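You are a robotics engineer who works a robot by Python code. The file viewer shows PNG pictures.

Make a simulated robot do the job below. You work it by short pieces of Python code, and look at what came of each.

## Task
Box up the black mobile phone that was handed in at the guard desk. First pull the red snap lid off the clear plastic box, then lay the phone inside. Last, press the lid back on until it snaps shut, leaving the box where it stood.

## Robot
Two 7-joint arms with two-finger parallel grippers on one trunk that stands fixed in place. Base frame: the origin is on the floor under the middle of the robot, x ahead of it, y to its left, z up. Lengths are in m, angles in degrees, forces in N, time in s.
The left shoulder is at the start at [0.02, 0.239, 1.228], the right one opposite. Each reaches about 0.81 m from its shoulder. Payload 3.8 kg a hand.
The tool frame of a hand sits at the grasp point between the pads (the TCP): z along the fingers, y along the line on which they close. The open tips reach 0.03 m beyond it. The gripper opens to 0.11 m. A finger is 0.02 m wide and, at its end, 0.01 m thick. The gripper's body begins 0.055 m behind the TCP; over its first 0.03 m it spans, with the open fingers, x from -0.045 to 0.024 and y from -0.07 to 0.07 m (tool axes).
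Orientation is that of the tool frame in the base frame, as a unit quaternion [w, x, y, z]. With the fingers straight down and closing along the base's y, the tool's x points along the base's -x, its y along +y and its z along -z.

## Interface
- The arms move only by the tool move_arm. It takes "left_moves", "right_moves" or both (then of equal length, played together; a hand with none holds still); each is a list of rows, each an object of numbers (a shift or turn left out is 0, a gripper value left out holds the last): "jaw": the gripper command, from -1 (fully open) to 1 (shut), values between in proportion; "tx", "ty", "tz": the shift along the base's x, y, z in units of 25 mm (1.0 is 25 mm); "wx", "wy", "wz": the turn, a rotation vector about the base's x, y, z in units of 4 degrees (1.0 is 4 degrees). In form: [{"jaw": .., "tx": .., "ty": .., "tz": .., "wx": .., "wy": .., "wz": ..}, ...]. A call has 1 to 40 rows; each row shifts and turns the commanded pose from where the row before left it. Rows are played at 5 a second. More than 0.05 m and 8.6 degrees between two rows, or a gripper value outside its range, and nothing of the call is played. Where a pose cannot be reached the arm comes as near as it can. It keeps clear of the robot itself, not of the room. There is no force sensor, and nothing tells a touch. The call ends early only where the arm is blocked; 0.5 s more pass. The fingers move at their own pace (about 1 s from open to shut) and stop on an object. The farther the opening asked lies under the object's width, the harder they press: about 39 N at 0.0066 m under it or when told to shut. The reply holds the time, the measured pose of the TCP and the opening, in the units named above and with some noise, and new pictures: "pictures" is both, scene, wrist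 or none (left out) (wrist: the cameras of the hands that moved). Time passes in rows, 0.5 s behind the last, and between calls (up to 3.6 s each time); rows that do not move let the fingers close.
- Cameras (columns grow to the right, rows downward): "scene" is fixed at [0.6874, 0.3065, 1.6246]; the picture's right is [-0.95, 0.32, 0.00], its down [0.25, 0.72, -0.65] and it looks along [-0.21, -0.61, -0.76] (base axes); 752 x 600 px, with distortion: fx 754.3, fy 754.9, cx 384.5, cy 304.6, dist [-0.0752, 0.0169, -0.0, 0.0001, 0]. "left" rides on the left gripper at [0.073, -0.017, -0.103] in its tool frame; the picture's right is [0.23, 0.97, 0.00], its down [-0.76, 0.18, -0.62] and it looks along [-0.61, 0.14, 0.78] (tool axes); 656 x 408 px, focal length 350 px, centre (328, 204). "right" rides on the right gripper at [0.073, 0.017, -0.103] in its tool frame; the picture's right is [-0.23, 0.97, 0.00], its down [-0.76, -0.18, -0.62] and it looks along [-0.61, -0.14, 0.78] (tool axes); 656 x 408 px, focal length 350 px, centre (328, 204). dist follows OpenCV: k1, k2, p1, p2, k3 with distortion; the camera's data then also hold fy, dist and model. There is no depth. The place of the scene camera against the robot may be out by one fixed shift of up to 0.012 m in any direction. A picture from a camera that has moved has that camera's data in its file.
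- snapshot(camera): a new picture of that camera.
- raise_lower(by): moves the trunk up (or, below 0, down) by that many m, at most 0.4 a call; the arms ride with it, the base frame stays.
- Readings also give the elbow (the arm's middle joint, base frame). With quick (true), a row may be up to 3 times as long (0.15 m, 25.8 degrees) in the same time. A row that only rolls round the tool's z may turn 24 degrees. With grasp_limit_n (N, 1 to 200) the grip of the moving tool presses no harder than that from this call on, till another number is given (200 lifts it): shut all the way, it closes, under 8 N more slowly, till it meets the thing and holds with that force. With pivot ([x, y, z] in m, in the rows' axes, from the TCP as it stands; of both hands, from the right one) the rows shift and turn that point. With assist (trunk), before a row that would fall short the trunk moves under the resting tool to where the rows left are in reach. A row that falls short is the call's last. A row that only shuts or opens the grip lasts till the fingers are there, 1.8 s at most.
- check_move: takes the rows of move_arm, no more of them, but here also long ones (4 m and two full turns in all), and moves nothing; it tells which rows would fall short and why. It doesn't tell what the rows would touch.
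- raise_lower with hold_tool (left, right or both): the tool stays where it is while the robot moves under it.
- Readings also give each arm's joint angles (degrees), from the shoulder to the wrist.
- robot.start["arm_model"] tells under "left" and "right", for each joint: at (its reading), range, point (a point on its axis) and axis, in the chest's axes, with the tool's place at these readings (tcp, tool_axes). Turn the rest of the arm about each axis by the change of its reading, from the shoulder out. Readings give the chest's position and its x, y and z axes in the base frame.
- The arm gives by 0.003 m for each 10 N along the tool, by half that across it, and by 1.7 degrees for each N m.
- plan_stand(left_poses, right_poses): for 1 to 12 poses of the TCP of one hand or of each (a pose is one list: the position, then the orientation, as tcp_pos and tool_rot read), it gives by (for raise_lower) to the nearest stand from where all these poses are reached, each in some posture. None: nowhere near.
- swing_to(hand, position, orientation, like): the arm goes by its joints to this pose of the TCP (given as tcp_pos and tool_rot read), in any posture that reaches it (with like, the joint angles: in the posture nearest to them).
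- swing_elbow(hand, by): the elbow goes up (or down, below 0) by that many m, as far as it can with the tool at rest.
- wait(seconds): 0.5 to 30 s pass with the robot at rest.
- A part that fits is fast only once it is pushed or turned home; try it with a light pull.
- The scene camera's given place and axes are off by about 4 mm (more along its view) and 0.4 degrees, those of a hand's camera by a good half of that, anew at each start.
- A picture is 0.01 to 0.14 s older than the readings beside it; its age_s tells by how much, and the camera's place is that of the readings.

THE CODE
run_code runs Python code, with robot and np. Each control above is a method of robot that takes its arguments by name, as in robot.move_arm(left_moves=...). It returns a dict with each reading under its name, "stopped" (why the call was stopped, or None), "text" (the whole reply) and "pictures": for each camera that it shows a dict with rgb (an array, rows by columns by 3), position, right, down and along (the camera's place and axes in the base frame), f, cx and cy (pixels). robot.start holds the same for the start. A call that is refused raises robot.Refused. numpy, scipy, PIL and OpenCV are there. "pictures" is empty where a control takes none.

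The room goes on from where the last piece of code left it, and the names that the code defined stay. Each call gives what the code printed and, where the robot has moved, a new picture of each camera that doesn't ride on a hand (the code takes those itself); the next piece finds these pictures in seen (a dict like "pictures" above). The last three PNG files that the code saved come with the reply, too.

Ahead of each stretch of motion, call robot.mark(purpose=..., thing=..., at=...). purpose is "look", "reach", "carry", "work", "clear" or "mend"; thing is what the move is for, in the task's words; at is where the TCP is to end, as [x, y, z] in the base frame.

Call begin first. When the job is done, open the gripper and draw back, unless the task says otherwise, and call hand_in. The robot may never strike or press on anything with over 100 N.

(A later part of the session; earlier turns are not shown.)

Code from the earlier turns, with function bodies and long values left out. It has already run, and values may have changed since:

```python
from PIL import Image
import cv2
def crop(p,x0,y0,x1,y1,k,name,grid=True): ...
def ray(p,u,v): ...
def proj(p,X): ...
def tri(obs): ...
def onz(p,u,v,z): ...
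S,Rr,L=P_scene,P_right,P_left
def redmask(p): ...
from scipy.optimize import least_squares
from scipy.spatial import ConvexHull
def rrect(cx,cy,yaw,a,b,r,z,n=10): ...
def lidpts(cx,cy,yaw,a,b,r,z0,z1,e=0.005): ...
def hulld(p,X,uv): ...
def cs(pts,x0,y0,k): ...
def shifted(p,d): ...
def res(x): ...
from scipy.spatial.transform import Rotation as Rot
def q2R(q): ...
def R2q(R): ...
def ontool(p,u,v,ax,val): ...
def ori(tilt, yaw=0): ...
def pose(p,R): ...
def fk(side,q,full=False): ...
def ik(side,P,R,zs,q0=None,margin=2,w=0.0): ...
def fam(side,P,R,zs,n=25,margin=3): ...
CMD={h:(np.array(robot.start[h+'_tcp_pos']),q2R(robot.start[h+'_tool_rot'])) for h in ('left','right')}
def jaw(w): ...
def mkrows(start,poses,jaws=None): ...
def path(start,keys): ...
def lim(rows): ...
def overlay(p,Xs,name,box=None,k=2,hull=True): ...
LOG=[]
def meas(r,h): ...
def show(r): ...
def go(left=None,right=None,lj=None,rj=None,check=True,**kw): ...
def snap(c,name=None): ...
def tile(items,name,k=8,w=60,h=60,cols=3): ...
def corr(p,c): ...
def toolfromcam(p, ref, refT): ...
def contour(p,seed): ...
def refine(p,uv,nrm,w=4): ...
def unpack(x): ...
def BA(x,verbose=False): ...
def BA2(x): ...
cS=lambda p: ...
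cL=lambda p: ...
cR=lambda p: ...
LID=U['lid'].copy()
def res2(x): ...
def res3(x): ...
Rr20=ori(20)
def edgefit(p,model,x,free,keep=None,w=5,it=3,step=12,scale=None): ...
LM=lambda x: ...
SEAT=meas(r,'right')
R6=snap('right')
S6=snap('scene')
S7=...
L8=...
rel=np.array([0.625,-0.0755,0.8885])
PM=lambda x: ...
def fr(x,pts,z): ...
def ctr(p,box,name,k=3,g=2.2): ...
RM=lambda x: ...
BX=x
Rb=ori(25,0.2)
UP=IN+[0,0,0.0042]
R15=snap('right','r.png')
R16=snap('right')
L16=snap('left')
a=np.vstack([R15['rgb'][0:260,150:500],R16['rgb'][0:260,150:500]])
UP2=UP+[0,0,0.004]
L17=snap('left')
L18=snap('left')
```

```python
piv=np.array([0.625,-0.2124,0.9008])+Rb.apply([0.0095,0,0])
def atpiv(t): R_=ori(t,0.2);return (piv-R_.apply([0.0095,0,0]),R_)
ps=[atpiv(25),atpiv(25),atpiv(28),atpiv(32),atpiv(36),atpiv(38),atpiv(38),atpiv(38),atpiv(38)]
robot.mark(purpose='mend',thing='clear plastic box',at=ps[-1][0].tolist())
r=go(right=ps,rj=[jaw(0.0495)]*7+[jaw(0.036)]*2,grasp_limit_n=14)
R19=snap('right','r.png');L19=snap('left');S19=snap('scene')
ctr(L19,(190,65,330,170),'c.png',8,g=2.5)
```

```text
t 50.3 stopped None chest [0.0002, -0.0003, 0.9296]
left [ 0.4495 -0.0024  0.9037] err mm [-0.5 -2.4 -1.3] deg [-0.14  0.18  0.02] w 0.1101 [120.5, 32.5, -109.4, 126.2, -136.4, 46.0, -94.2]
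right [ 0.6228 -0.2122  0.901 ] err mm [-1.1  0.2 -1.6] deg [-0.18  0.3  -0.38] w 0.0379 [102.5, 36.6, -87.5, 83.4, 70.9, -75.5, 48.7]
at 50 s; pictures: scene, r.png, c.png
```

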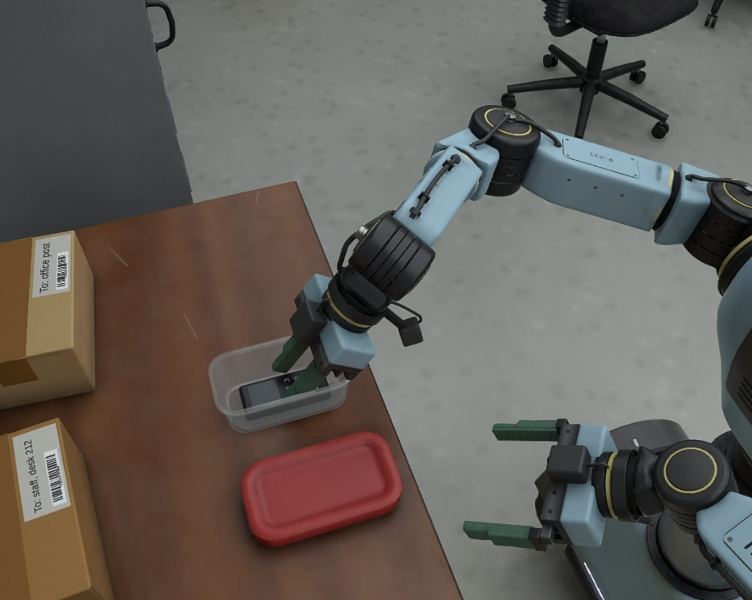

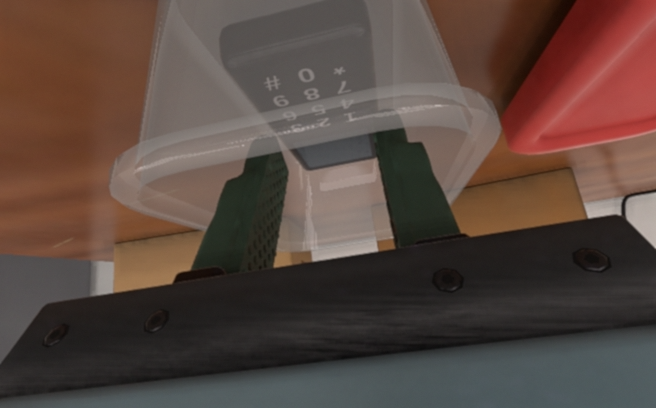

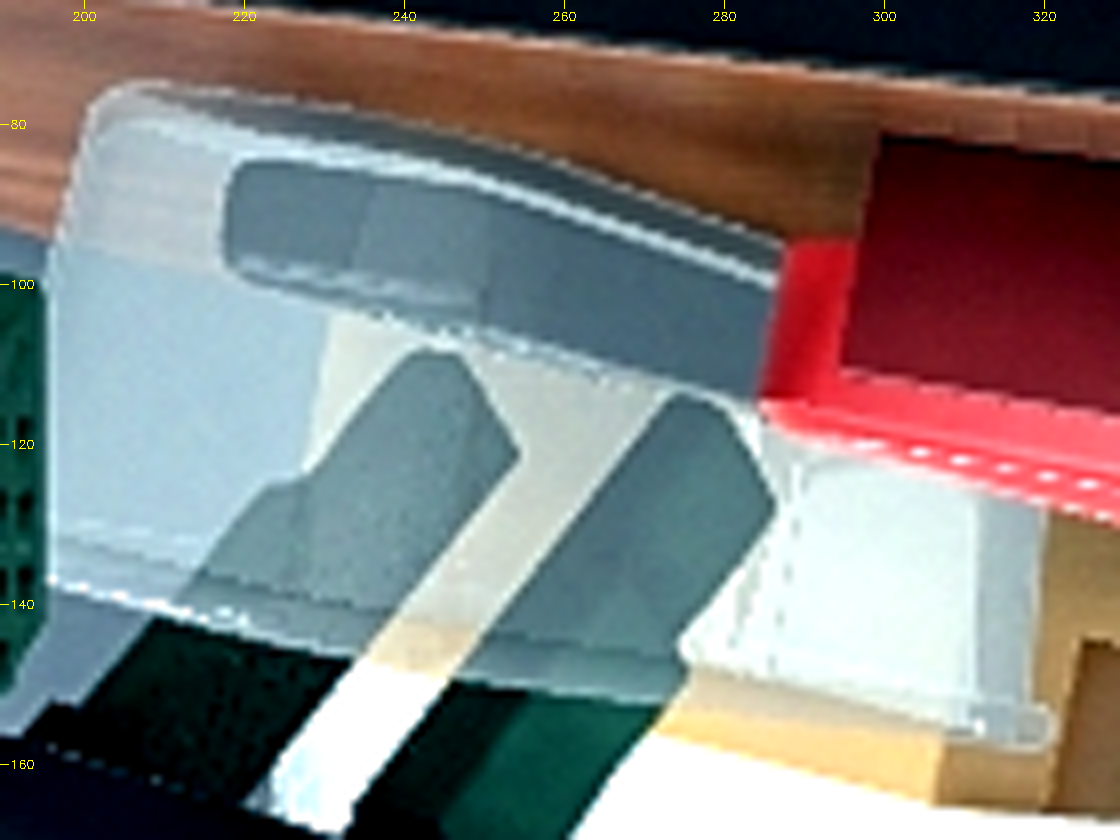

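```python
P0=CMD['right'][0]
preLID=np.array([0.625,-0.0755,0.925])
ps=path(CMD['right'],[(2,P0+[0,0,0.014],ori(37,0.2)),(5,[0.624,-0.2115,0.953],ori(32)),(8,[0.624,-0.168,0.968],ori(26)),(12,[0.625,-0.085,0.956],ori(21)),(15,preLID,Rr20)])
robot.mark(purpose='reach',thing='red snap lid',at=rel.tolist())
r=go(right=ps,rj=[None]*6+[-1]*9,grasp_limit_n=200)
R20=snap('right','r.png');S20=snap('scene');L20=snap('left')
crop(S20,195,310,425,560,4,'b.png')
x,f,E=edgefit(cR(R20),LM,[0.634,-0.076,0,*LID[3:6],0.8606,0.8776],[0,1,2],keep=lambda a:a[1]<225,w=8);print(x.round(4),f.std())
overlay(cR(R20),[lidpts(*x)],'a.png',(60,0,560,290),2)
```

```text
t 53.8 stopped None chest [-0.0007, 0.0002, 0.9301]
left [ 0.4495 -0.0022  0.9037] err mm [-0.5 -2.2 -1.3] deg [-0.14  0.18  0.02] w 0.1101 [120.5, 32.6, -109.4, 126.2, -136.4, 46.0, -94.2]
right [ 0.6241 -0.0753  0.9241] err mm [-0.9  0.2 -0.9] deg [ 0.19  0.19 -0.43] w 0.1096 [105.5, 6.9, -84.3, 48.3, 83.4, -91.0, 41.6]
[ 0.6316 -0.0767 -0.2717  0.0847  0.0488  0.0292  0.8606  0.8776] 0.35330484173766064
at 54 s; pictures: scene, r.png, b.png, a.png
```

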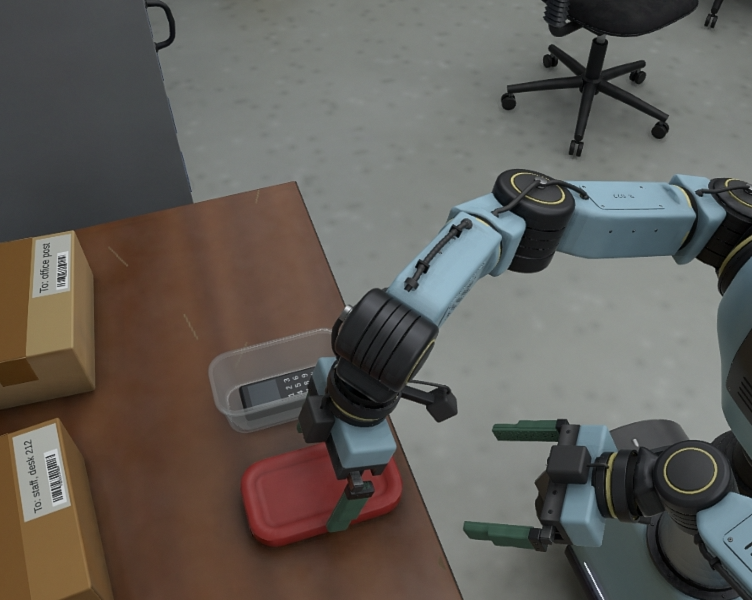

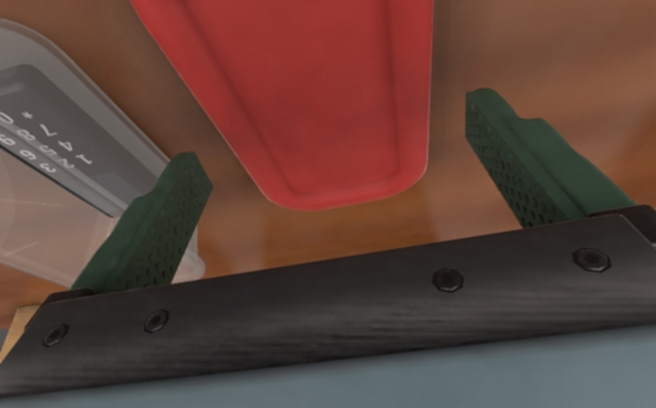

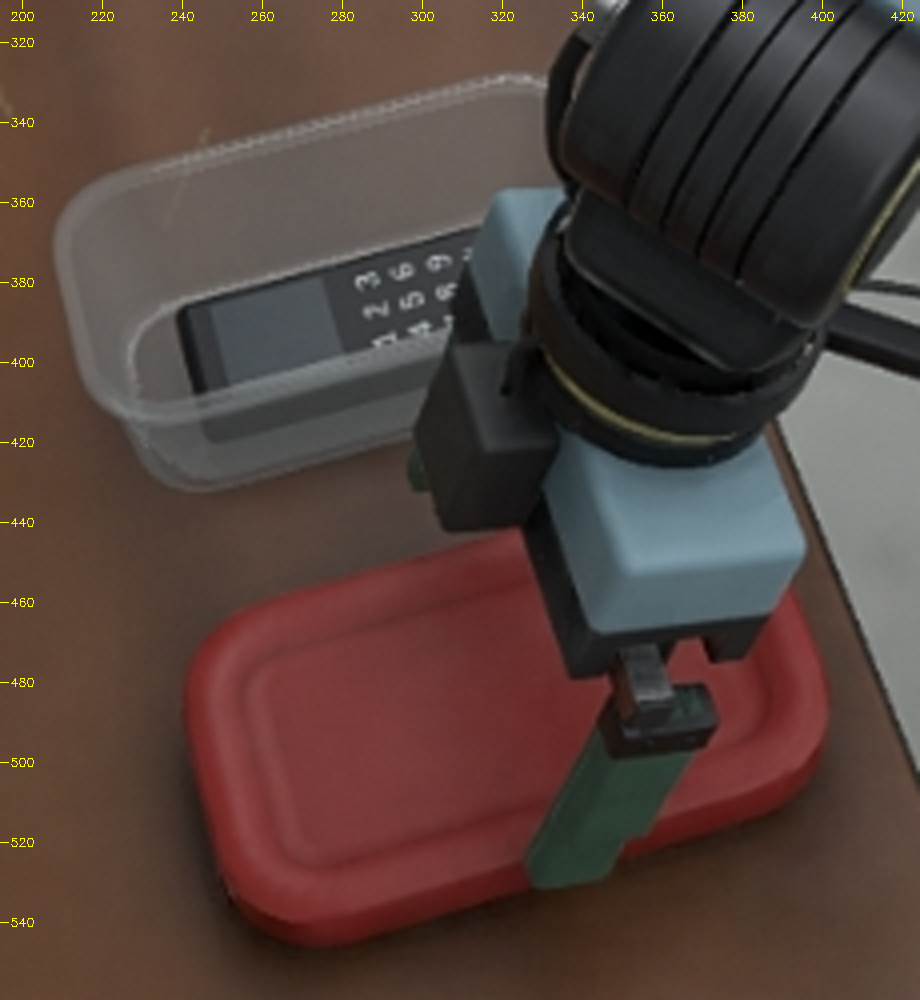

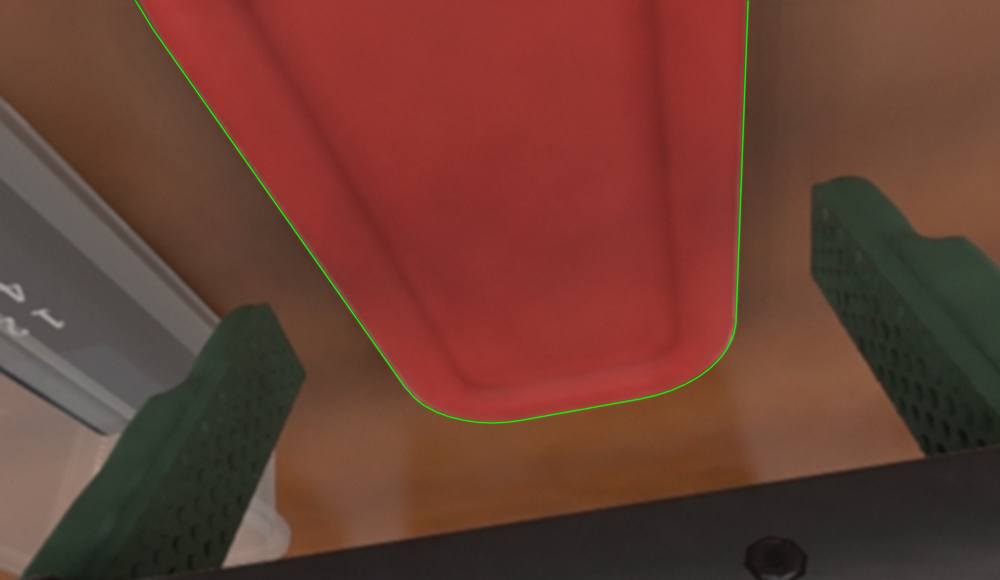

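```python
g=np.array([0.625,-0.076,0.8885])
robot.mark(purpose='reach',thing='red snap lid',at=g.tolist())
ps=path(CMD['right'],[(5,g,Rr20)])+[(g,Rr20)]*4
r=go(right=ps,rj=[None]*6+[jaw(0.095),jaw(0.08),jaw(0.08)])
R21=snap('right','r.png');S21=snap('scene');L21=snap('left')
# lid in the hand: use one and the same camera pose for all pictures
def inhand(p):
    q=dict(cR(R6));q['rgb']=p['rgb']
    keep=lambda a:(a[0]<165 and a[1]<140) or (a[0]>440 and a[1]<85) or (225<a[0]<285 and a[1]>205) or (a[0]>425 and 175<a[1]<232)
    x,f,E=edgefit(q,LM,[0.6398,-0.2117,0,*LID[3:]],[0,1,2],keep=keep,w=7,step=6);return x[:3].round(4),f.std().round(2)
for n in ('R6','R7','R9','R21'): print(n,inhand(globals()[n]))
# box outline in the scene camera, now and before
keepS=lambda a:(a[1]<345+(290-a[0])*0.3 and a[0]<318) or (a[0]<222 and a[1]<408)
for n in ('S9','S11','S20','S21'):
    x,f,E=edgefit(cS(globals()[n]),RM,BX,[0,1,2],keep=keepS,w=3,step=3);print(n,x[:3].round(4),f.std().round(2),len(E))
```

```text
t 56.2 stopped None chest [0.0005, 0.0001, 0.9288]
left [ 0.4495 -0.0022  0.9036] err mm [-0.5 -2.2 -1.4] deg [-0.14  0.18  0.02] w 0.1101 [120.6, 32.6, -109.4, 126.2, -136.2, 46.0, -94.3]
right [ 0.6238 -0.0762  0.8886] err mm [-1.2 -0.2  0.1] deg [ 0.15  0.19 -0.21] w 0.0968 [103.1, 9.4, -87.2, 53.7, 83.7, -87.5, 44.5]
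R6 (array([ 0.6411, -0.213 , -0.2658]), np.float64(0.47))
R7 (array([ 0.6411, -0.213 , -0.25  ]), np.float64(0.54))
R9 (array([ 0.6411, -0.2131, -0.2479]), np.float64(0.41))
R21 (array([ 0.6421, -0.2132, -0.3387]), np.float64(0.55))
S9 [ 0.6408 -0.2107 -0.3021] 0.14 54
S11 [ 0.6407 -0.2109 -0.0902] 0.17 54
S20 [ 0.6417 -0.2111 -0.3559] 0.15 55
S21 [ 0.6417 -0.2111 -0.3048] 0.14 55
at 56 s; pictures: scene, r.png
```

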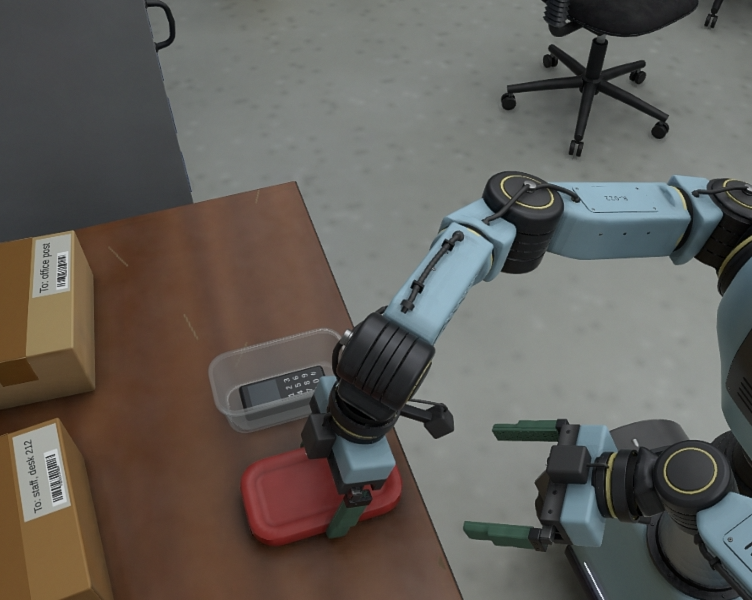

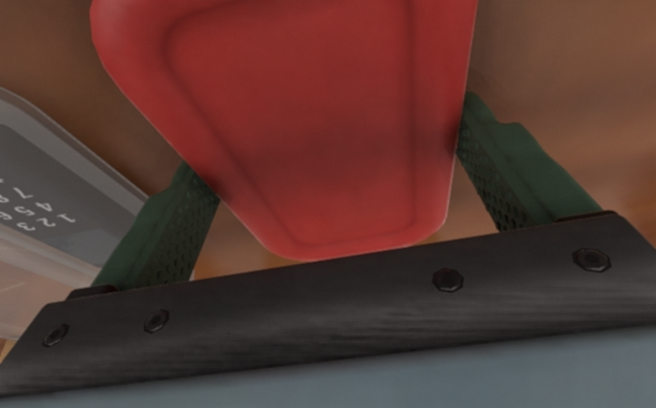

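```python
HOV=np.array([0.632,-0.2125,0.9518])
robot.mark(purpose='carry',thing='red snap lid',at=[0.632,-0.2125,0.93])
ps=path(CMD['right'],[(5,[0.624,-0.080,0.945],Rr20),(8,[0.626,-0.125,0.967],Rr20),(13,[0.6315,-0.207,0.965],Rr20),(16,HOV,Rr20)])
r=go(right=ps)
R22=snap('right');S22=snap('scene');L22=snap('left')
print(inhand(R22))
def pair(a,b,box,k,name,vertical=True):
    x0,y0,x1,y1=box;im=[cv2.resize(np.ascontiguousarray(p['rgb'][y0:y1,x0:x1]),None,fx=k,fy=k,interpolation=cv2.INTER_CUBIC) for p in (a,b)]
    Image.fromarray(np.vstack(im) if vertical else np.hstack(im)).save(name)
pair(S7,S22,(190,310,380,440),5,'a.png');pair(L8,L22,(175,65,335,195),5,'b.png')
keepL=lambda a:(a[0]<275) or (a[0]>350)
for n in ('S7','S22'):
    x,f,E=edgefit(cS(globals()[n]),LM,[0.640,-0.212,0,*LID[3:6],0.9232,0.9402],[0,1,2],keep=lambda a:(a[0]<258 and not (a[0]<216 and a[1]>385)) or (a[0]<278 and a[1]>390) or (a[0]>312 and a[1]>368),w=3,step=3);print(n,x[:3].round(4),f.std().round(2),len(E))
```

```text
t 59.8 stopped None chest [0.0002, 0.0005, 0.9264]
left [ 0.4496 -0.0021  0.9035] err mm [-0.4 -2.1 -1.5] deg [-0.1   0.17  0.17] w 0.1101 [121.0, 32.6, -109.3, 126.1, -135.6, 45.8, -94.6]
right [ 0.6316 -0.2118  0.9509] err mm [-0.4  0.7 -0.9] deg [ 0.04  0.19 -0.23] w 0.0968 [108.1, 22.2, -84.6, 51.8, 85.8, -92.7, 29.8]
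(array([ 0.6421, -0.2131, -0.3457]), np.float64(0.62))
S7 [ 0.6395 -0.2134 -0.3661] 0.35 77
S22 [ 0.6408 -0.2122 -0.2204] 0.39 78
at 60 s; pictures: scene, a.png, b.png
```

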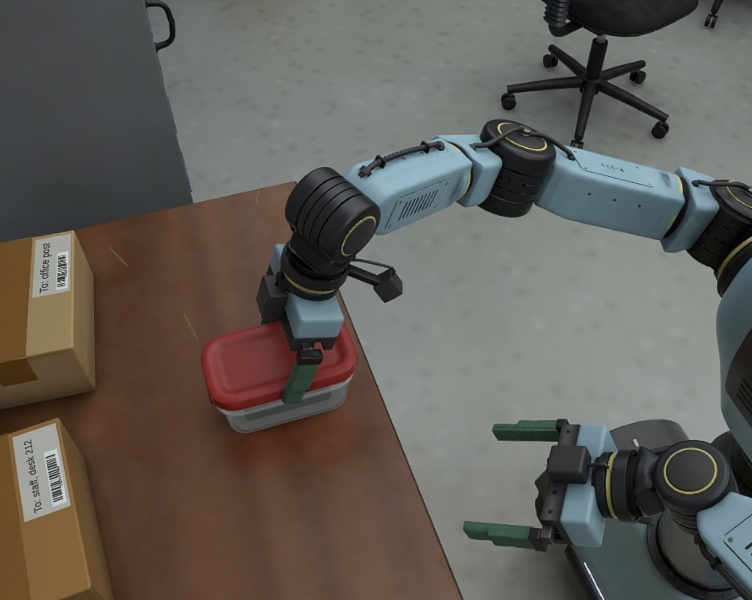

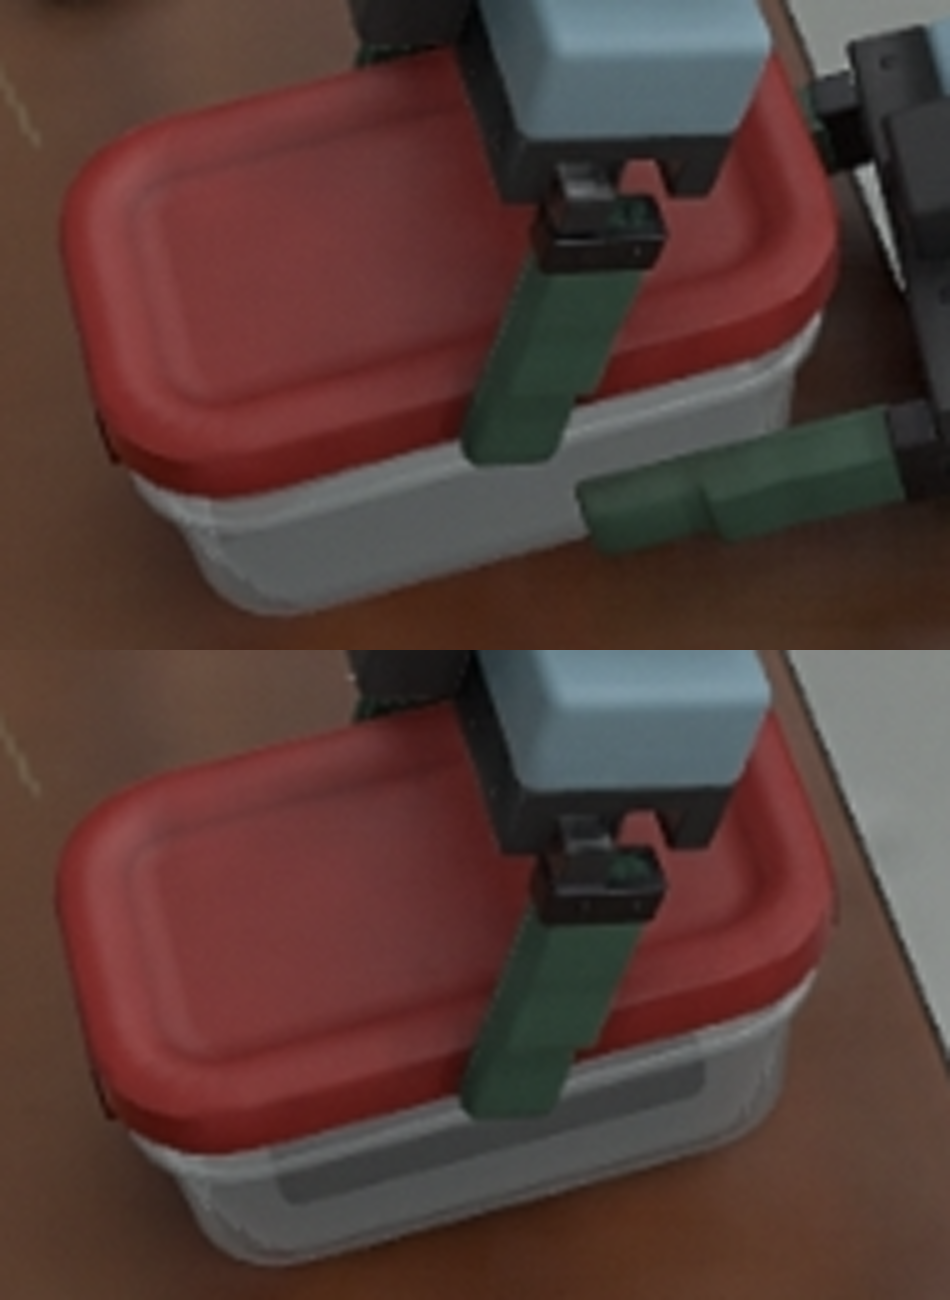

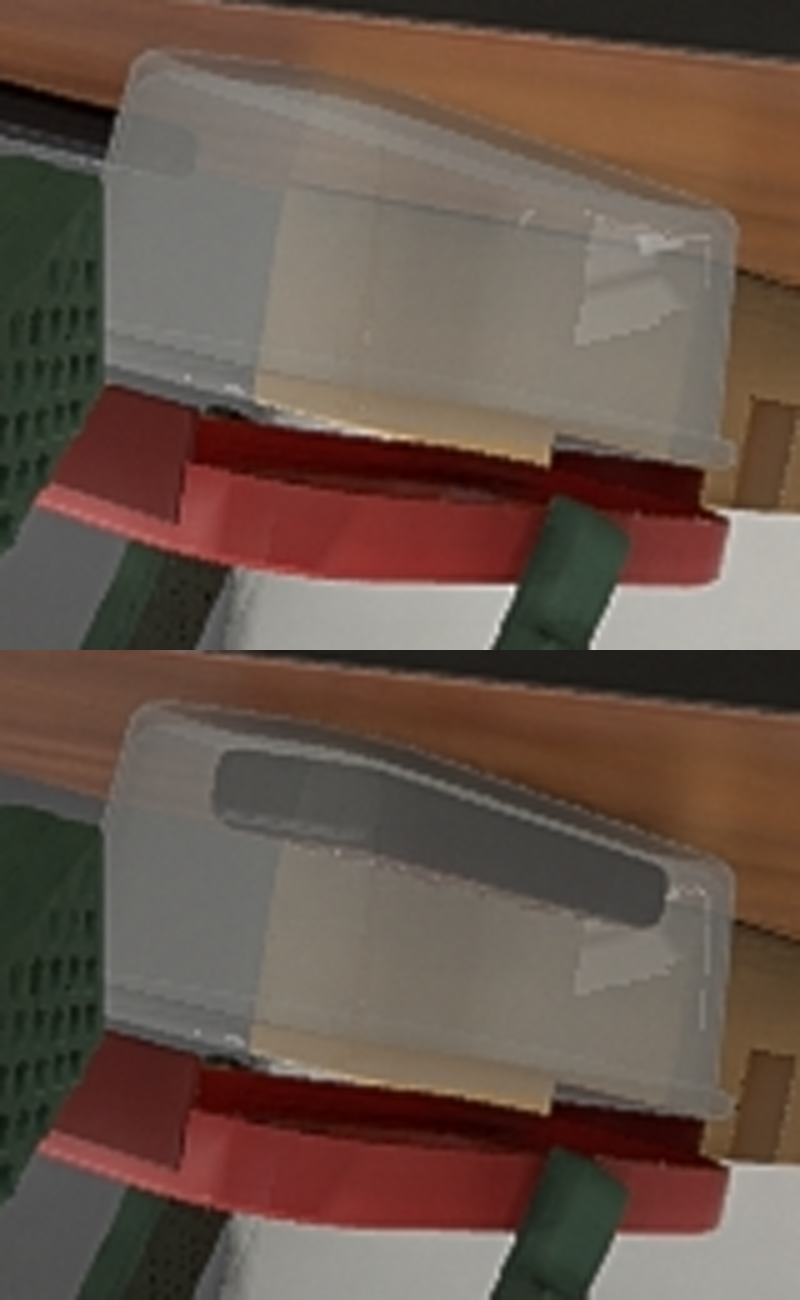

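```python
xy=[0.632,-0.213]
zs_=[0.948,0.943,0.938,0.934,0.931,0.928,0.925,0.923,0.922]
robot.mark(purpose='work',thing='red snap lid',at=xy+[0.929])
r=go(right=[(np.array(xy+[z]),Rr20) for z in zs_])
R23=snap('right');S23=snap('scene');L23=snap('left')
print('seat was',SEAT[0],inhand(R23))
pair(S6,S23,(190,310,380,440),5,'a.png');crop(L23,175,65,335,195,6,'b.png')
```

```text
t 61.7 stopped None chest [-0.0012, -0.0002, 0.9265]
left [0.449  0.     0.9052] err mm [-1.   0.   0.2] deg [-0.28 -0.04  0.12] w 0.1101 [120.9, 32.6, -109.3, 126.1, -135.7, 45.9, -94.6]
right [ 0.6302 -0.2122  0.9327] err mm [-1.8  0.8 10.7] deg [ 0.85 -1.32 -0.2 ] w 0.0968 [105.9, 24.8, -84.0, 57.0, 84.5, -90.2, 32.5]
seat was [ 0.6307 -0.2111  0.9292] (array([ 0.6416, -0.2128, -1.7077]), np.float64(0.99))
at 62 s; pictures: scene, a.png, b.png
```

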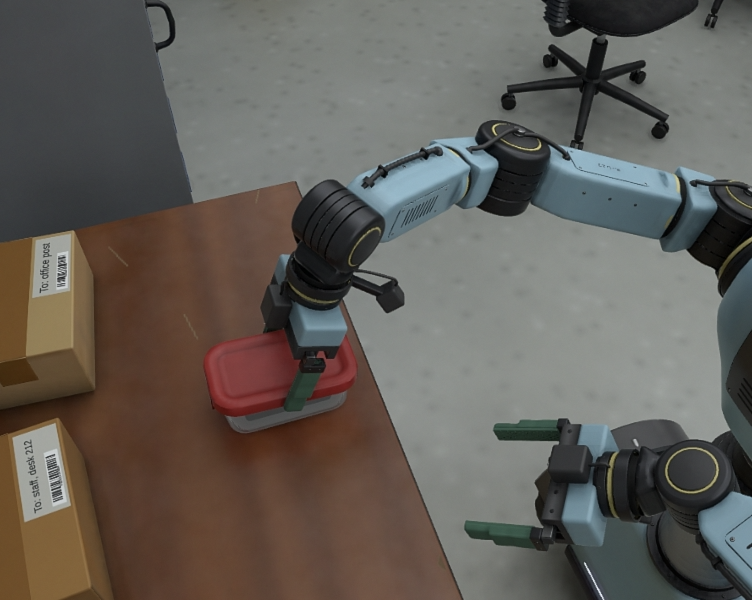

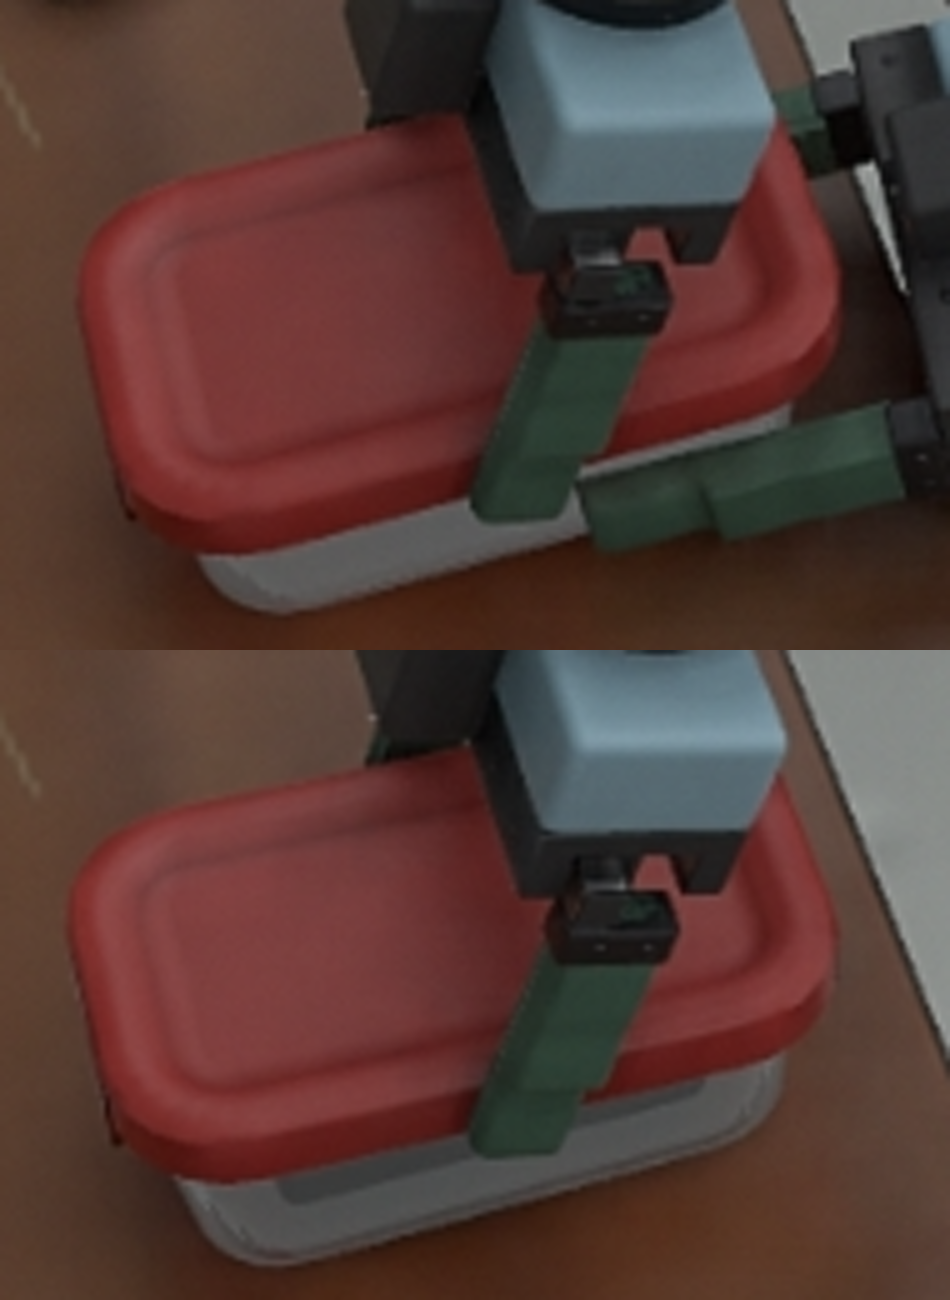

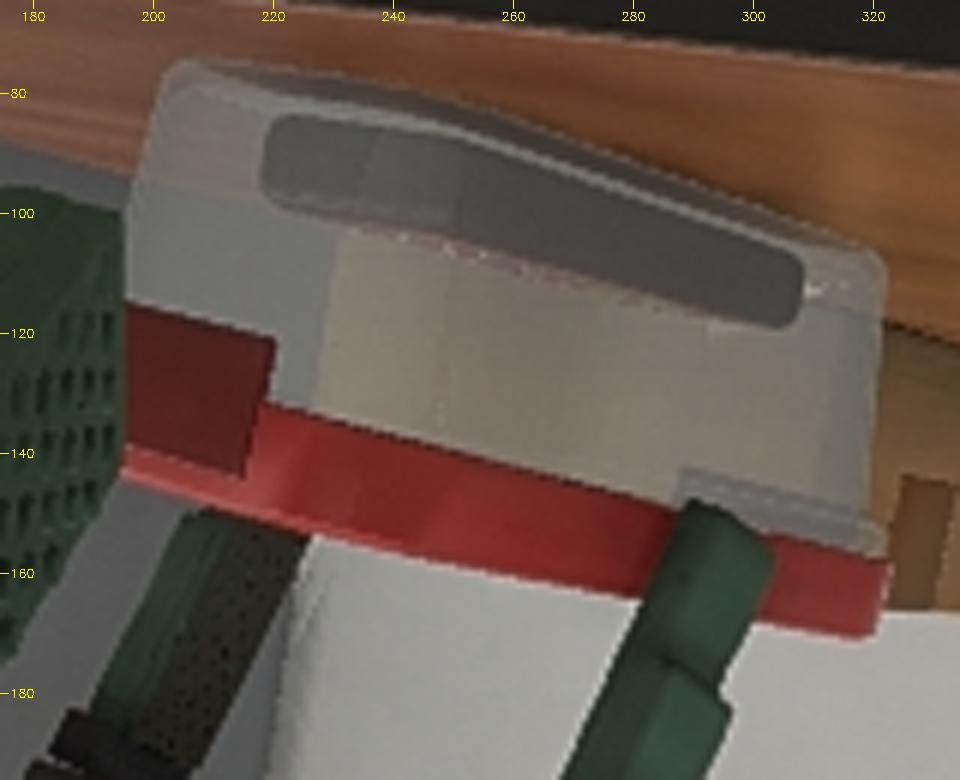

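```python
def lid6(x):
    X=lidpts(0,0,0,LID[3],LID[4],LID[5],0,LID[7]-LID[6])
    return Rot.from_euler('xyz',[x[4],x[5],x[2]],degrees=True).apply(X)+[x[0],x[1],x[3]]
def edgepts(p,X,keep,w=4,step=3):
    uv=proj(p,X);H=uv[ConvexHull(uv).vertices];H=np.vstack([H,H[:1]])
    d=np.r_[0,np.cumsum(np.linalg.norm(np.diff(H,axis=0),axis=1))];t=np.arange(0,d[-1],step)
    g=lambda t:np.c_[np.interp(t%d[-1],d,H[:,0]),np.interp(t%d[-1],d,H[:,1])]
    P=g(t);T=g(t+1)-g(t-1);N=np.c_[T[:,1],-T[:,0]];N/=np.linalg.norm(N,axis=1)[:,None]
    h_,w_=p['rgb'].shape[:2];m=(P[:,0]>8)&(P[:,1]>8)&(P[:,0]<w_-8)&(P[:,1]<h_-8)&np.array([bool(keep(a)) for a in P])
    return refine(p,P[m],N[m],w)
def multifit(views,model,x,scale,prior=None):
    x=np.array(x,float)
    for w in (5,3,2.5):
        E=[edgepts(p,model(x),k,w,st) for p,k,st in views]
        o=least_squares(lambda y:np.concatenate([hulld(v[0],model(y),e) for v,e in zip(views,E)]+([prior(y)] if prior else [])),x,x_scale=scale,loss='soft_l1',f_scale=0.4);x=o.x
    return x,o.fun.std()
kS=lambda a:(a[0]<258 and not (a[0]<217 and a[1]>392)) or (a[0]<280 and a[1]>395 and a[0]>217) or (a[0]>314 and a[1]>375) or (a[0]>350 and 350<a[1]<366)
kR=lambda a:(a[0]<165 and a[1]<140) or (a[0]>440 and a[1]<85) or (225<a[0]<285 and a[1]>205) or (a[0]>425 and 175<a[1]<232)
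kL=lambda a:(a[0]>306) or (222<a[0]<278 and (a[1]<150 or a[0]>230))
x23,sd=multifit([(cS(S23),kS,3),(cL(L23),kL,2)],lid6,[0.640,-0.212,0,0.906,0,-3],[.001,.001,1,.001,1,1]);print('lid now',x23.round(4),sd)
def boxm(x): return np.vstack([rrect(x[0],x[1],x[2],0.0717,0.0356,0.0208,x[3]+0.002),rrect(x[0],x[1],x[2],0.070,0.034,0.019,x[3]),rrect(x[0],x[1],x[2],0.0775,0.0414,0.0266,0.91)])
kSb=lambda a:a[1]>419-(a[0]-230)*0.22 and not (280<a[0]<310 and a[1]<416)
kLb=lambda a:a[0]>199 and a[1]<140 and not (a[0]<230 and a[1]>100)
for s_,l_ in ((S22,L22),(S23,L23)):
    b,sd=multifit([(cS(s_),kSb,3),(cL(l_),kLb,2)],boxm,[0.641,-0.211,0,0.850],[.001,.001,1,.001]);print('box',b.round(4),sd)
kL2=lambda a:(a[0]>303 and a[1]>167) or (225<a[0]<272 and a[1]>170) or (190<a[0]<200 and a[1]>165)
kS2=lambda a:(a[0]<258 and not (a[0]<216 and a[1]>385)) or (a[0]<278 and a[1]>390 and a[0]>216) or (a[0]>312 and a[1]>368)
for nm,s_,l_ in (('after pull',S7,L8),('hover',S22,L22)):
    x,sd=multifit([(cS(s_),kS2,3),(cL(l_),kL2,2)],lid6,[0.640,-0.212,0,0.923,0,0],[.001,.001,1,.001,1,1]);print(nm,x.round(4),sd)
overlay(cL(L23),[lid6(x23),boxm(b),RM([b[0],b[1],b[2],0.0805,0.044,0.025])],'a.png',(175,65,335,195),7)
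overlay(cS(S23),[lid6(x23),boxm(b)],'b.png',(190,310,380,440),6)
pair(R22,R23,(60,0,560,290),2,'c.png')
```

```text
lid now [ 0.6409 -0.213  -0.3227  0.9049  1.0518 -3.5181] 0.21049407150617688
box [ 0.6413 -0.2101  0.2922  0.8533] 0.613257356763619
box [ 0.64   -0.2096  0.5004  0.8541] 0.6876245874101897
after pull [ 0.6395 -0.2139 -0.112   0.9226 -0.5496 -0.1704] 0.2917186124879486
hover [ 0.6408 -0.2135 -0.1038  0.9216 -0.4073 -0.0908] 0.22583237376712273
at 62 s; pictures: a.png, b.png, c.png
```

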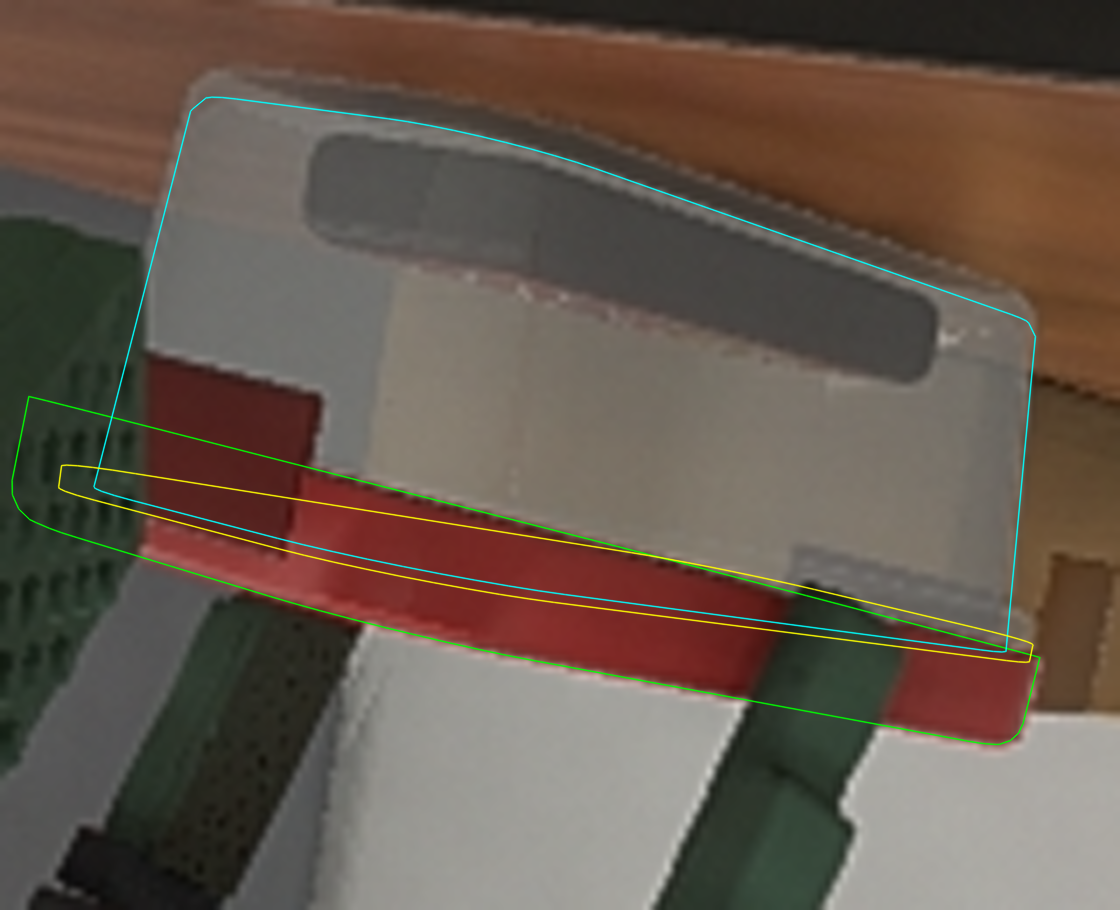

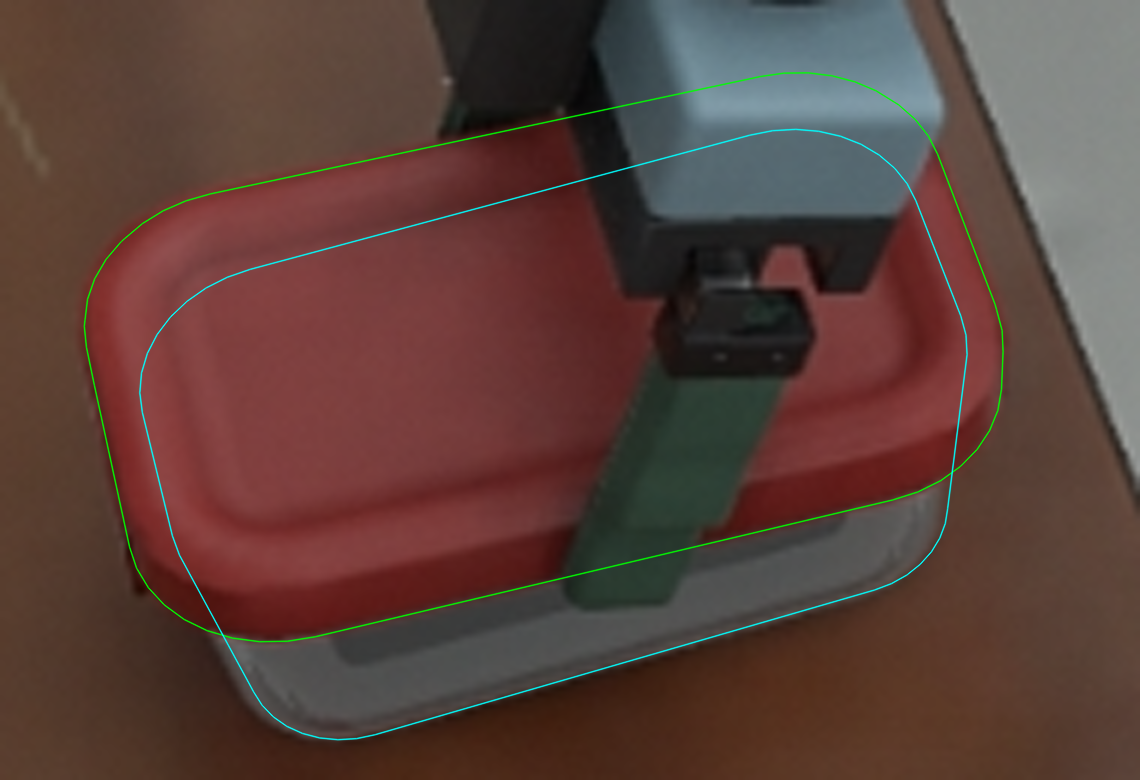

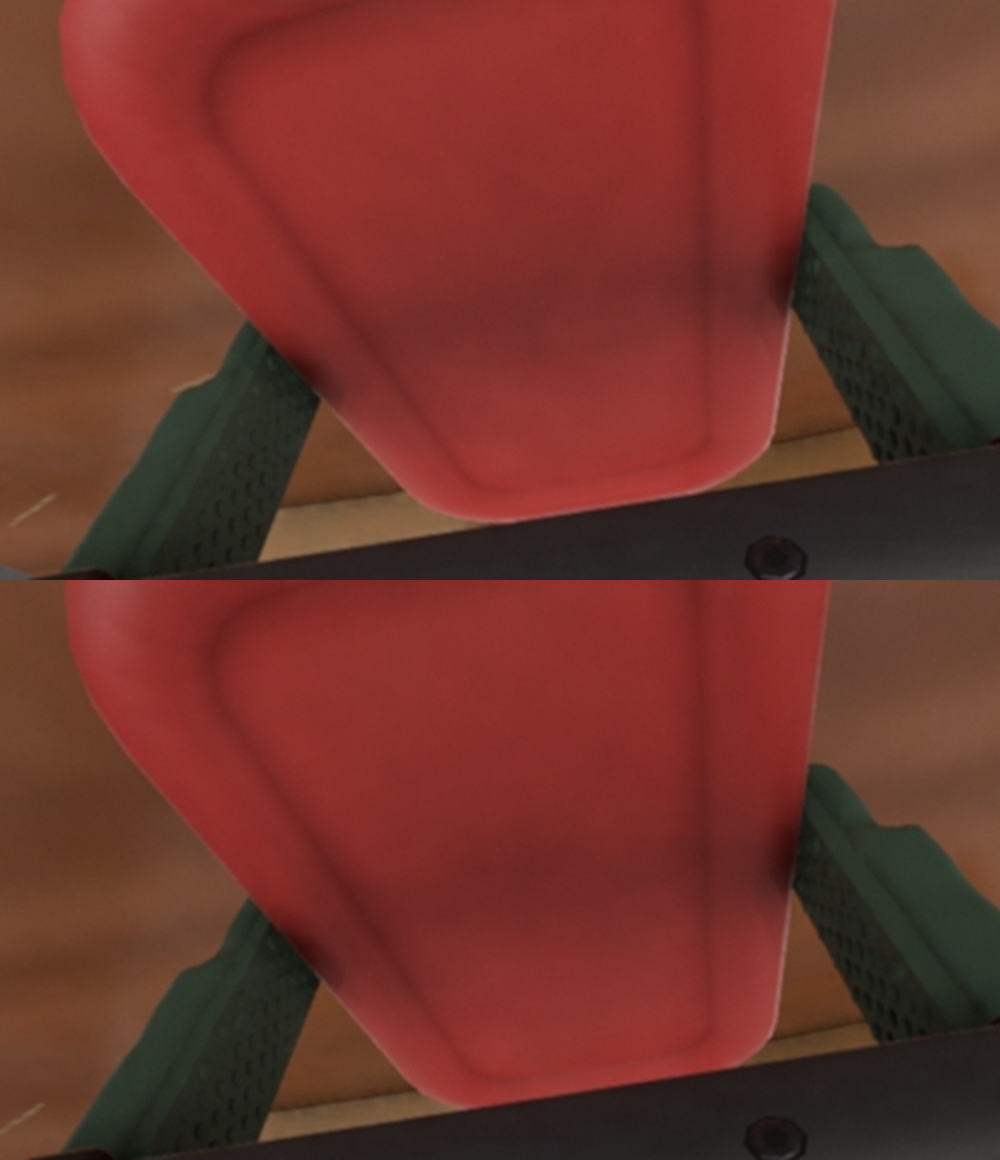

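```python
def boxs(x): return boxm([x[0],x[1],x[2],0.8494])
kSb2=lambda a:a[1]>425-(a[0]-230)*0.235 and not (283<a[0]<306)
for n in ('S','S11','S22','S23'):
    b,sd=multifit([(cS(globals()[n]),kSb2,2)],boxs,[0.641,-0.211,0],[.001,.001,1]);print('box foot',n,b.round(4),round(sd,2))
l0,sd=multifit([(cS(S),kS,3)],lambda x:lid6([x[0],x[1],x[2],0.9015,0,0]),[0.640,-0.211,0],[.001,.001,1]);print('lid seated at start',l0.round(4),sd)
l6,sd=multifit([(cS(S6),lambda a:kS(a) and a[0]<300 or (a[0]>314 and 375<a[1]<400),3)],lambda x:lid6([x[0],x[1],x[2],0.9015,0,0]),[0.640,-0.211,0],[.001,.001,1]);print('lid when gripped',l6.round(4),sd)
# left camera: tie it to the box, then fit the lid
bnow=[0.6415,-0.2110,0.2]
def Lfix(p):
    q=cL(p);X=boxs(bnow);c=np.zeros(6)
    for w in (3,2):
        E=edgepts(corr(q,c),X,kLb,w,2)
        o=least_squares(lambda y:hulld(corr(q,np.r_[0,0,0,y,0]),X,E),c[3:5],loss='soft_l1',f_scale=0.3,x_scale=0.001);c[3:5]=o.x
    return corr(q,c),c,o.fun.std()
q,c,sd=Lfix(L23);print(c,sd)
x23,sd=multifit([(cS(S23),kS,3),(q,kL,2)],lid6,x23,[.001,.001,1,.001,1,1]);print('lid now',x23.round(4),sd)
overlay(q,[lid6(x23),boxs(bnow),RM([*bnow,0.0805,0.044,0.025])],'a.png',(175,65,335,195),7)
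```

```text
box foot S [ 0.6405 -0.2107 -0.0908] 0.12
box foot S11 [ 0.6435 -0.2172 -0.0825] 0.52
box foot S22 [ 0.6417 -0.2124 -0.1723] 0.14
box foot S23 [ 0.6418 -0.2123 -0.2214] 0.13
lid seated at start [ 0.64   -0.2104  0.052 ] 0.18630486928046083
lid when gripped [ 0.6399 -0.2117 -1.0924] 0.38779453671430797
[0.         0.         0.         0.0013879  0.00102453 0.        ] 0.5418120381851329
lid now [ 0.6409 -0.2134 -0.3836  0.9043  1.1319 -3.4636] 0.2551996315654114
at 62 s; pictures: a.png
```

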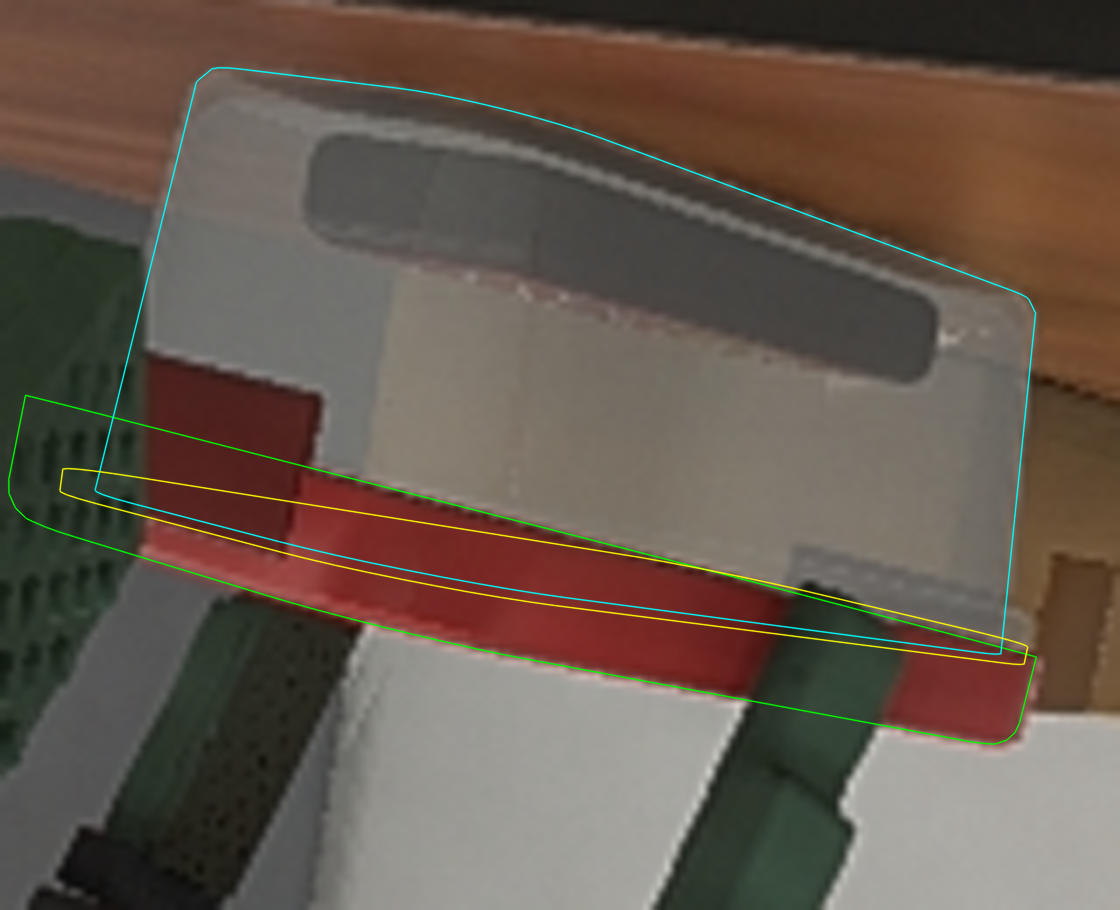

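```python
R18d=ori(18.2,0.2);H2=np.array([0.6335,-0.211,0.943])
robot.mark(purpose='mend',thing='red snap lid',at=H2.tolist())
r=go(right=[(np.array([0.632,-0.213,0.929]),Rr20),(np.array([0.632,-0.213,0.936]),ori(19.6)),(np.array([0.6327,-0.2125,0.941]),ori(18.8,0.1)),(H2,R18d)])
R24=snap('right');S24=snap('scene');L24=snap('left')
b,sd=multifit([(cS(S24),kSb2,2)],boxs,[0.641,-0.211,0],[.001,.001,1]);print('box foot',b.round(4),round(sd,2))
bnow=[b[0]-0.0003,b[1]+0.0005,b[2]]
q,c,sd=Lfix(L24);print(c,sd)
kL3=lambda a:(a[0]>305 and a[1]>162) or (222<a[0]<274 and a[1]>158)
x24,sd=multifit([(cS(S24),kS2,3),(q,kL3,2)],lid6,[0.6415,-0.2115,0,0.914,0,0],[.001,.001,1,.001,1,1]);print('lid now',x24.round(4),sd)
overlay(q,[lid6(x24)],'a.png',(175,65,335,195),7)
overlay(cS(S24),[lid6(x24)],'b.png',(190,310,380,440),6)
```

```text
t 62.8 stopped None chest [0.0005, 0.0004, 0.9253]
left [ 0.4495 -0.0022  0.9043] err mm [-0.5 -2.2 -0.7] deg [-0.18  0.2  -0.13] w 0.1101 [121.0, 32.6, -109.3, 126.1, -135.6, 45.8, -94.6]
right [ 0.6323 -0.2093  0.9409] err mm [-1.2  1.7 -2.1] deg [-0.08  0.25 -0.44] w 0.0968 [107.0, 20.7, -83.9, 49.3, 85.5, -93.8, 28.5]
box foot [ 0.6421 -0.2125 -0.3108] 0.13
[ 0.00000000e+00  0.00000000e+00  0.00000000e+00 -2.31172745e-05
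 -2.67327148e-03  0.00000000e+00] 0.5680384290009
lid now [ 0.642  -0.2125 -0.253   0.9109 -0.4474 -0.5549] 0.19342385182234073
at 63 s; pictures: scene, a.png, b.png
```

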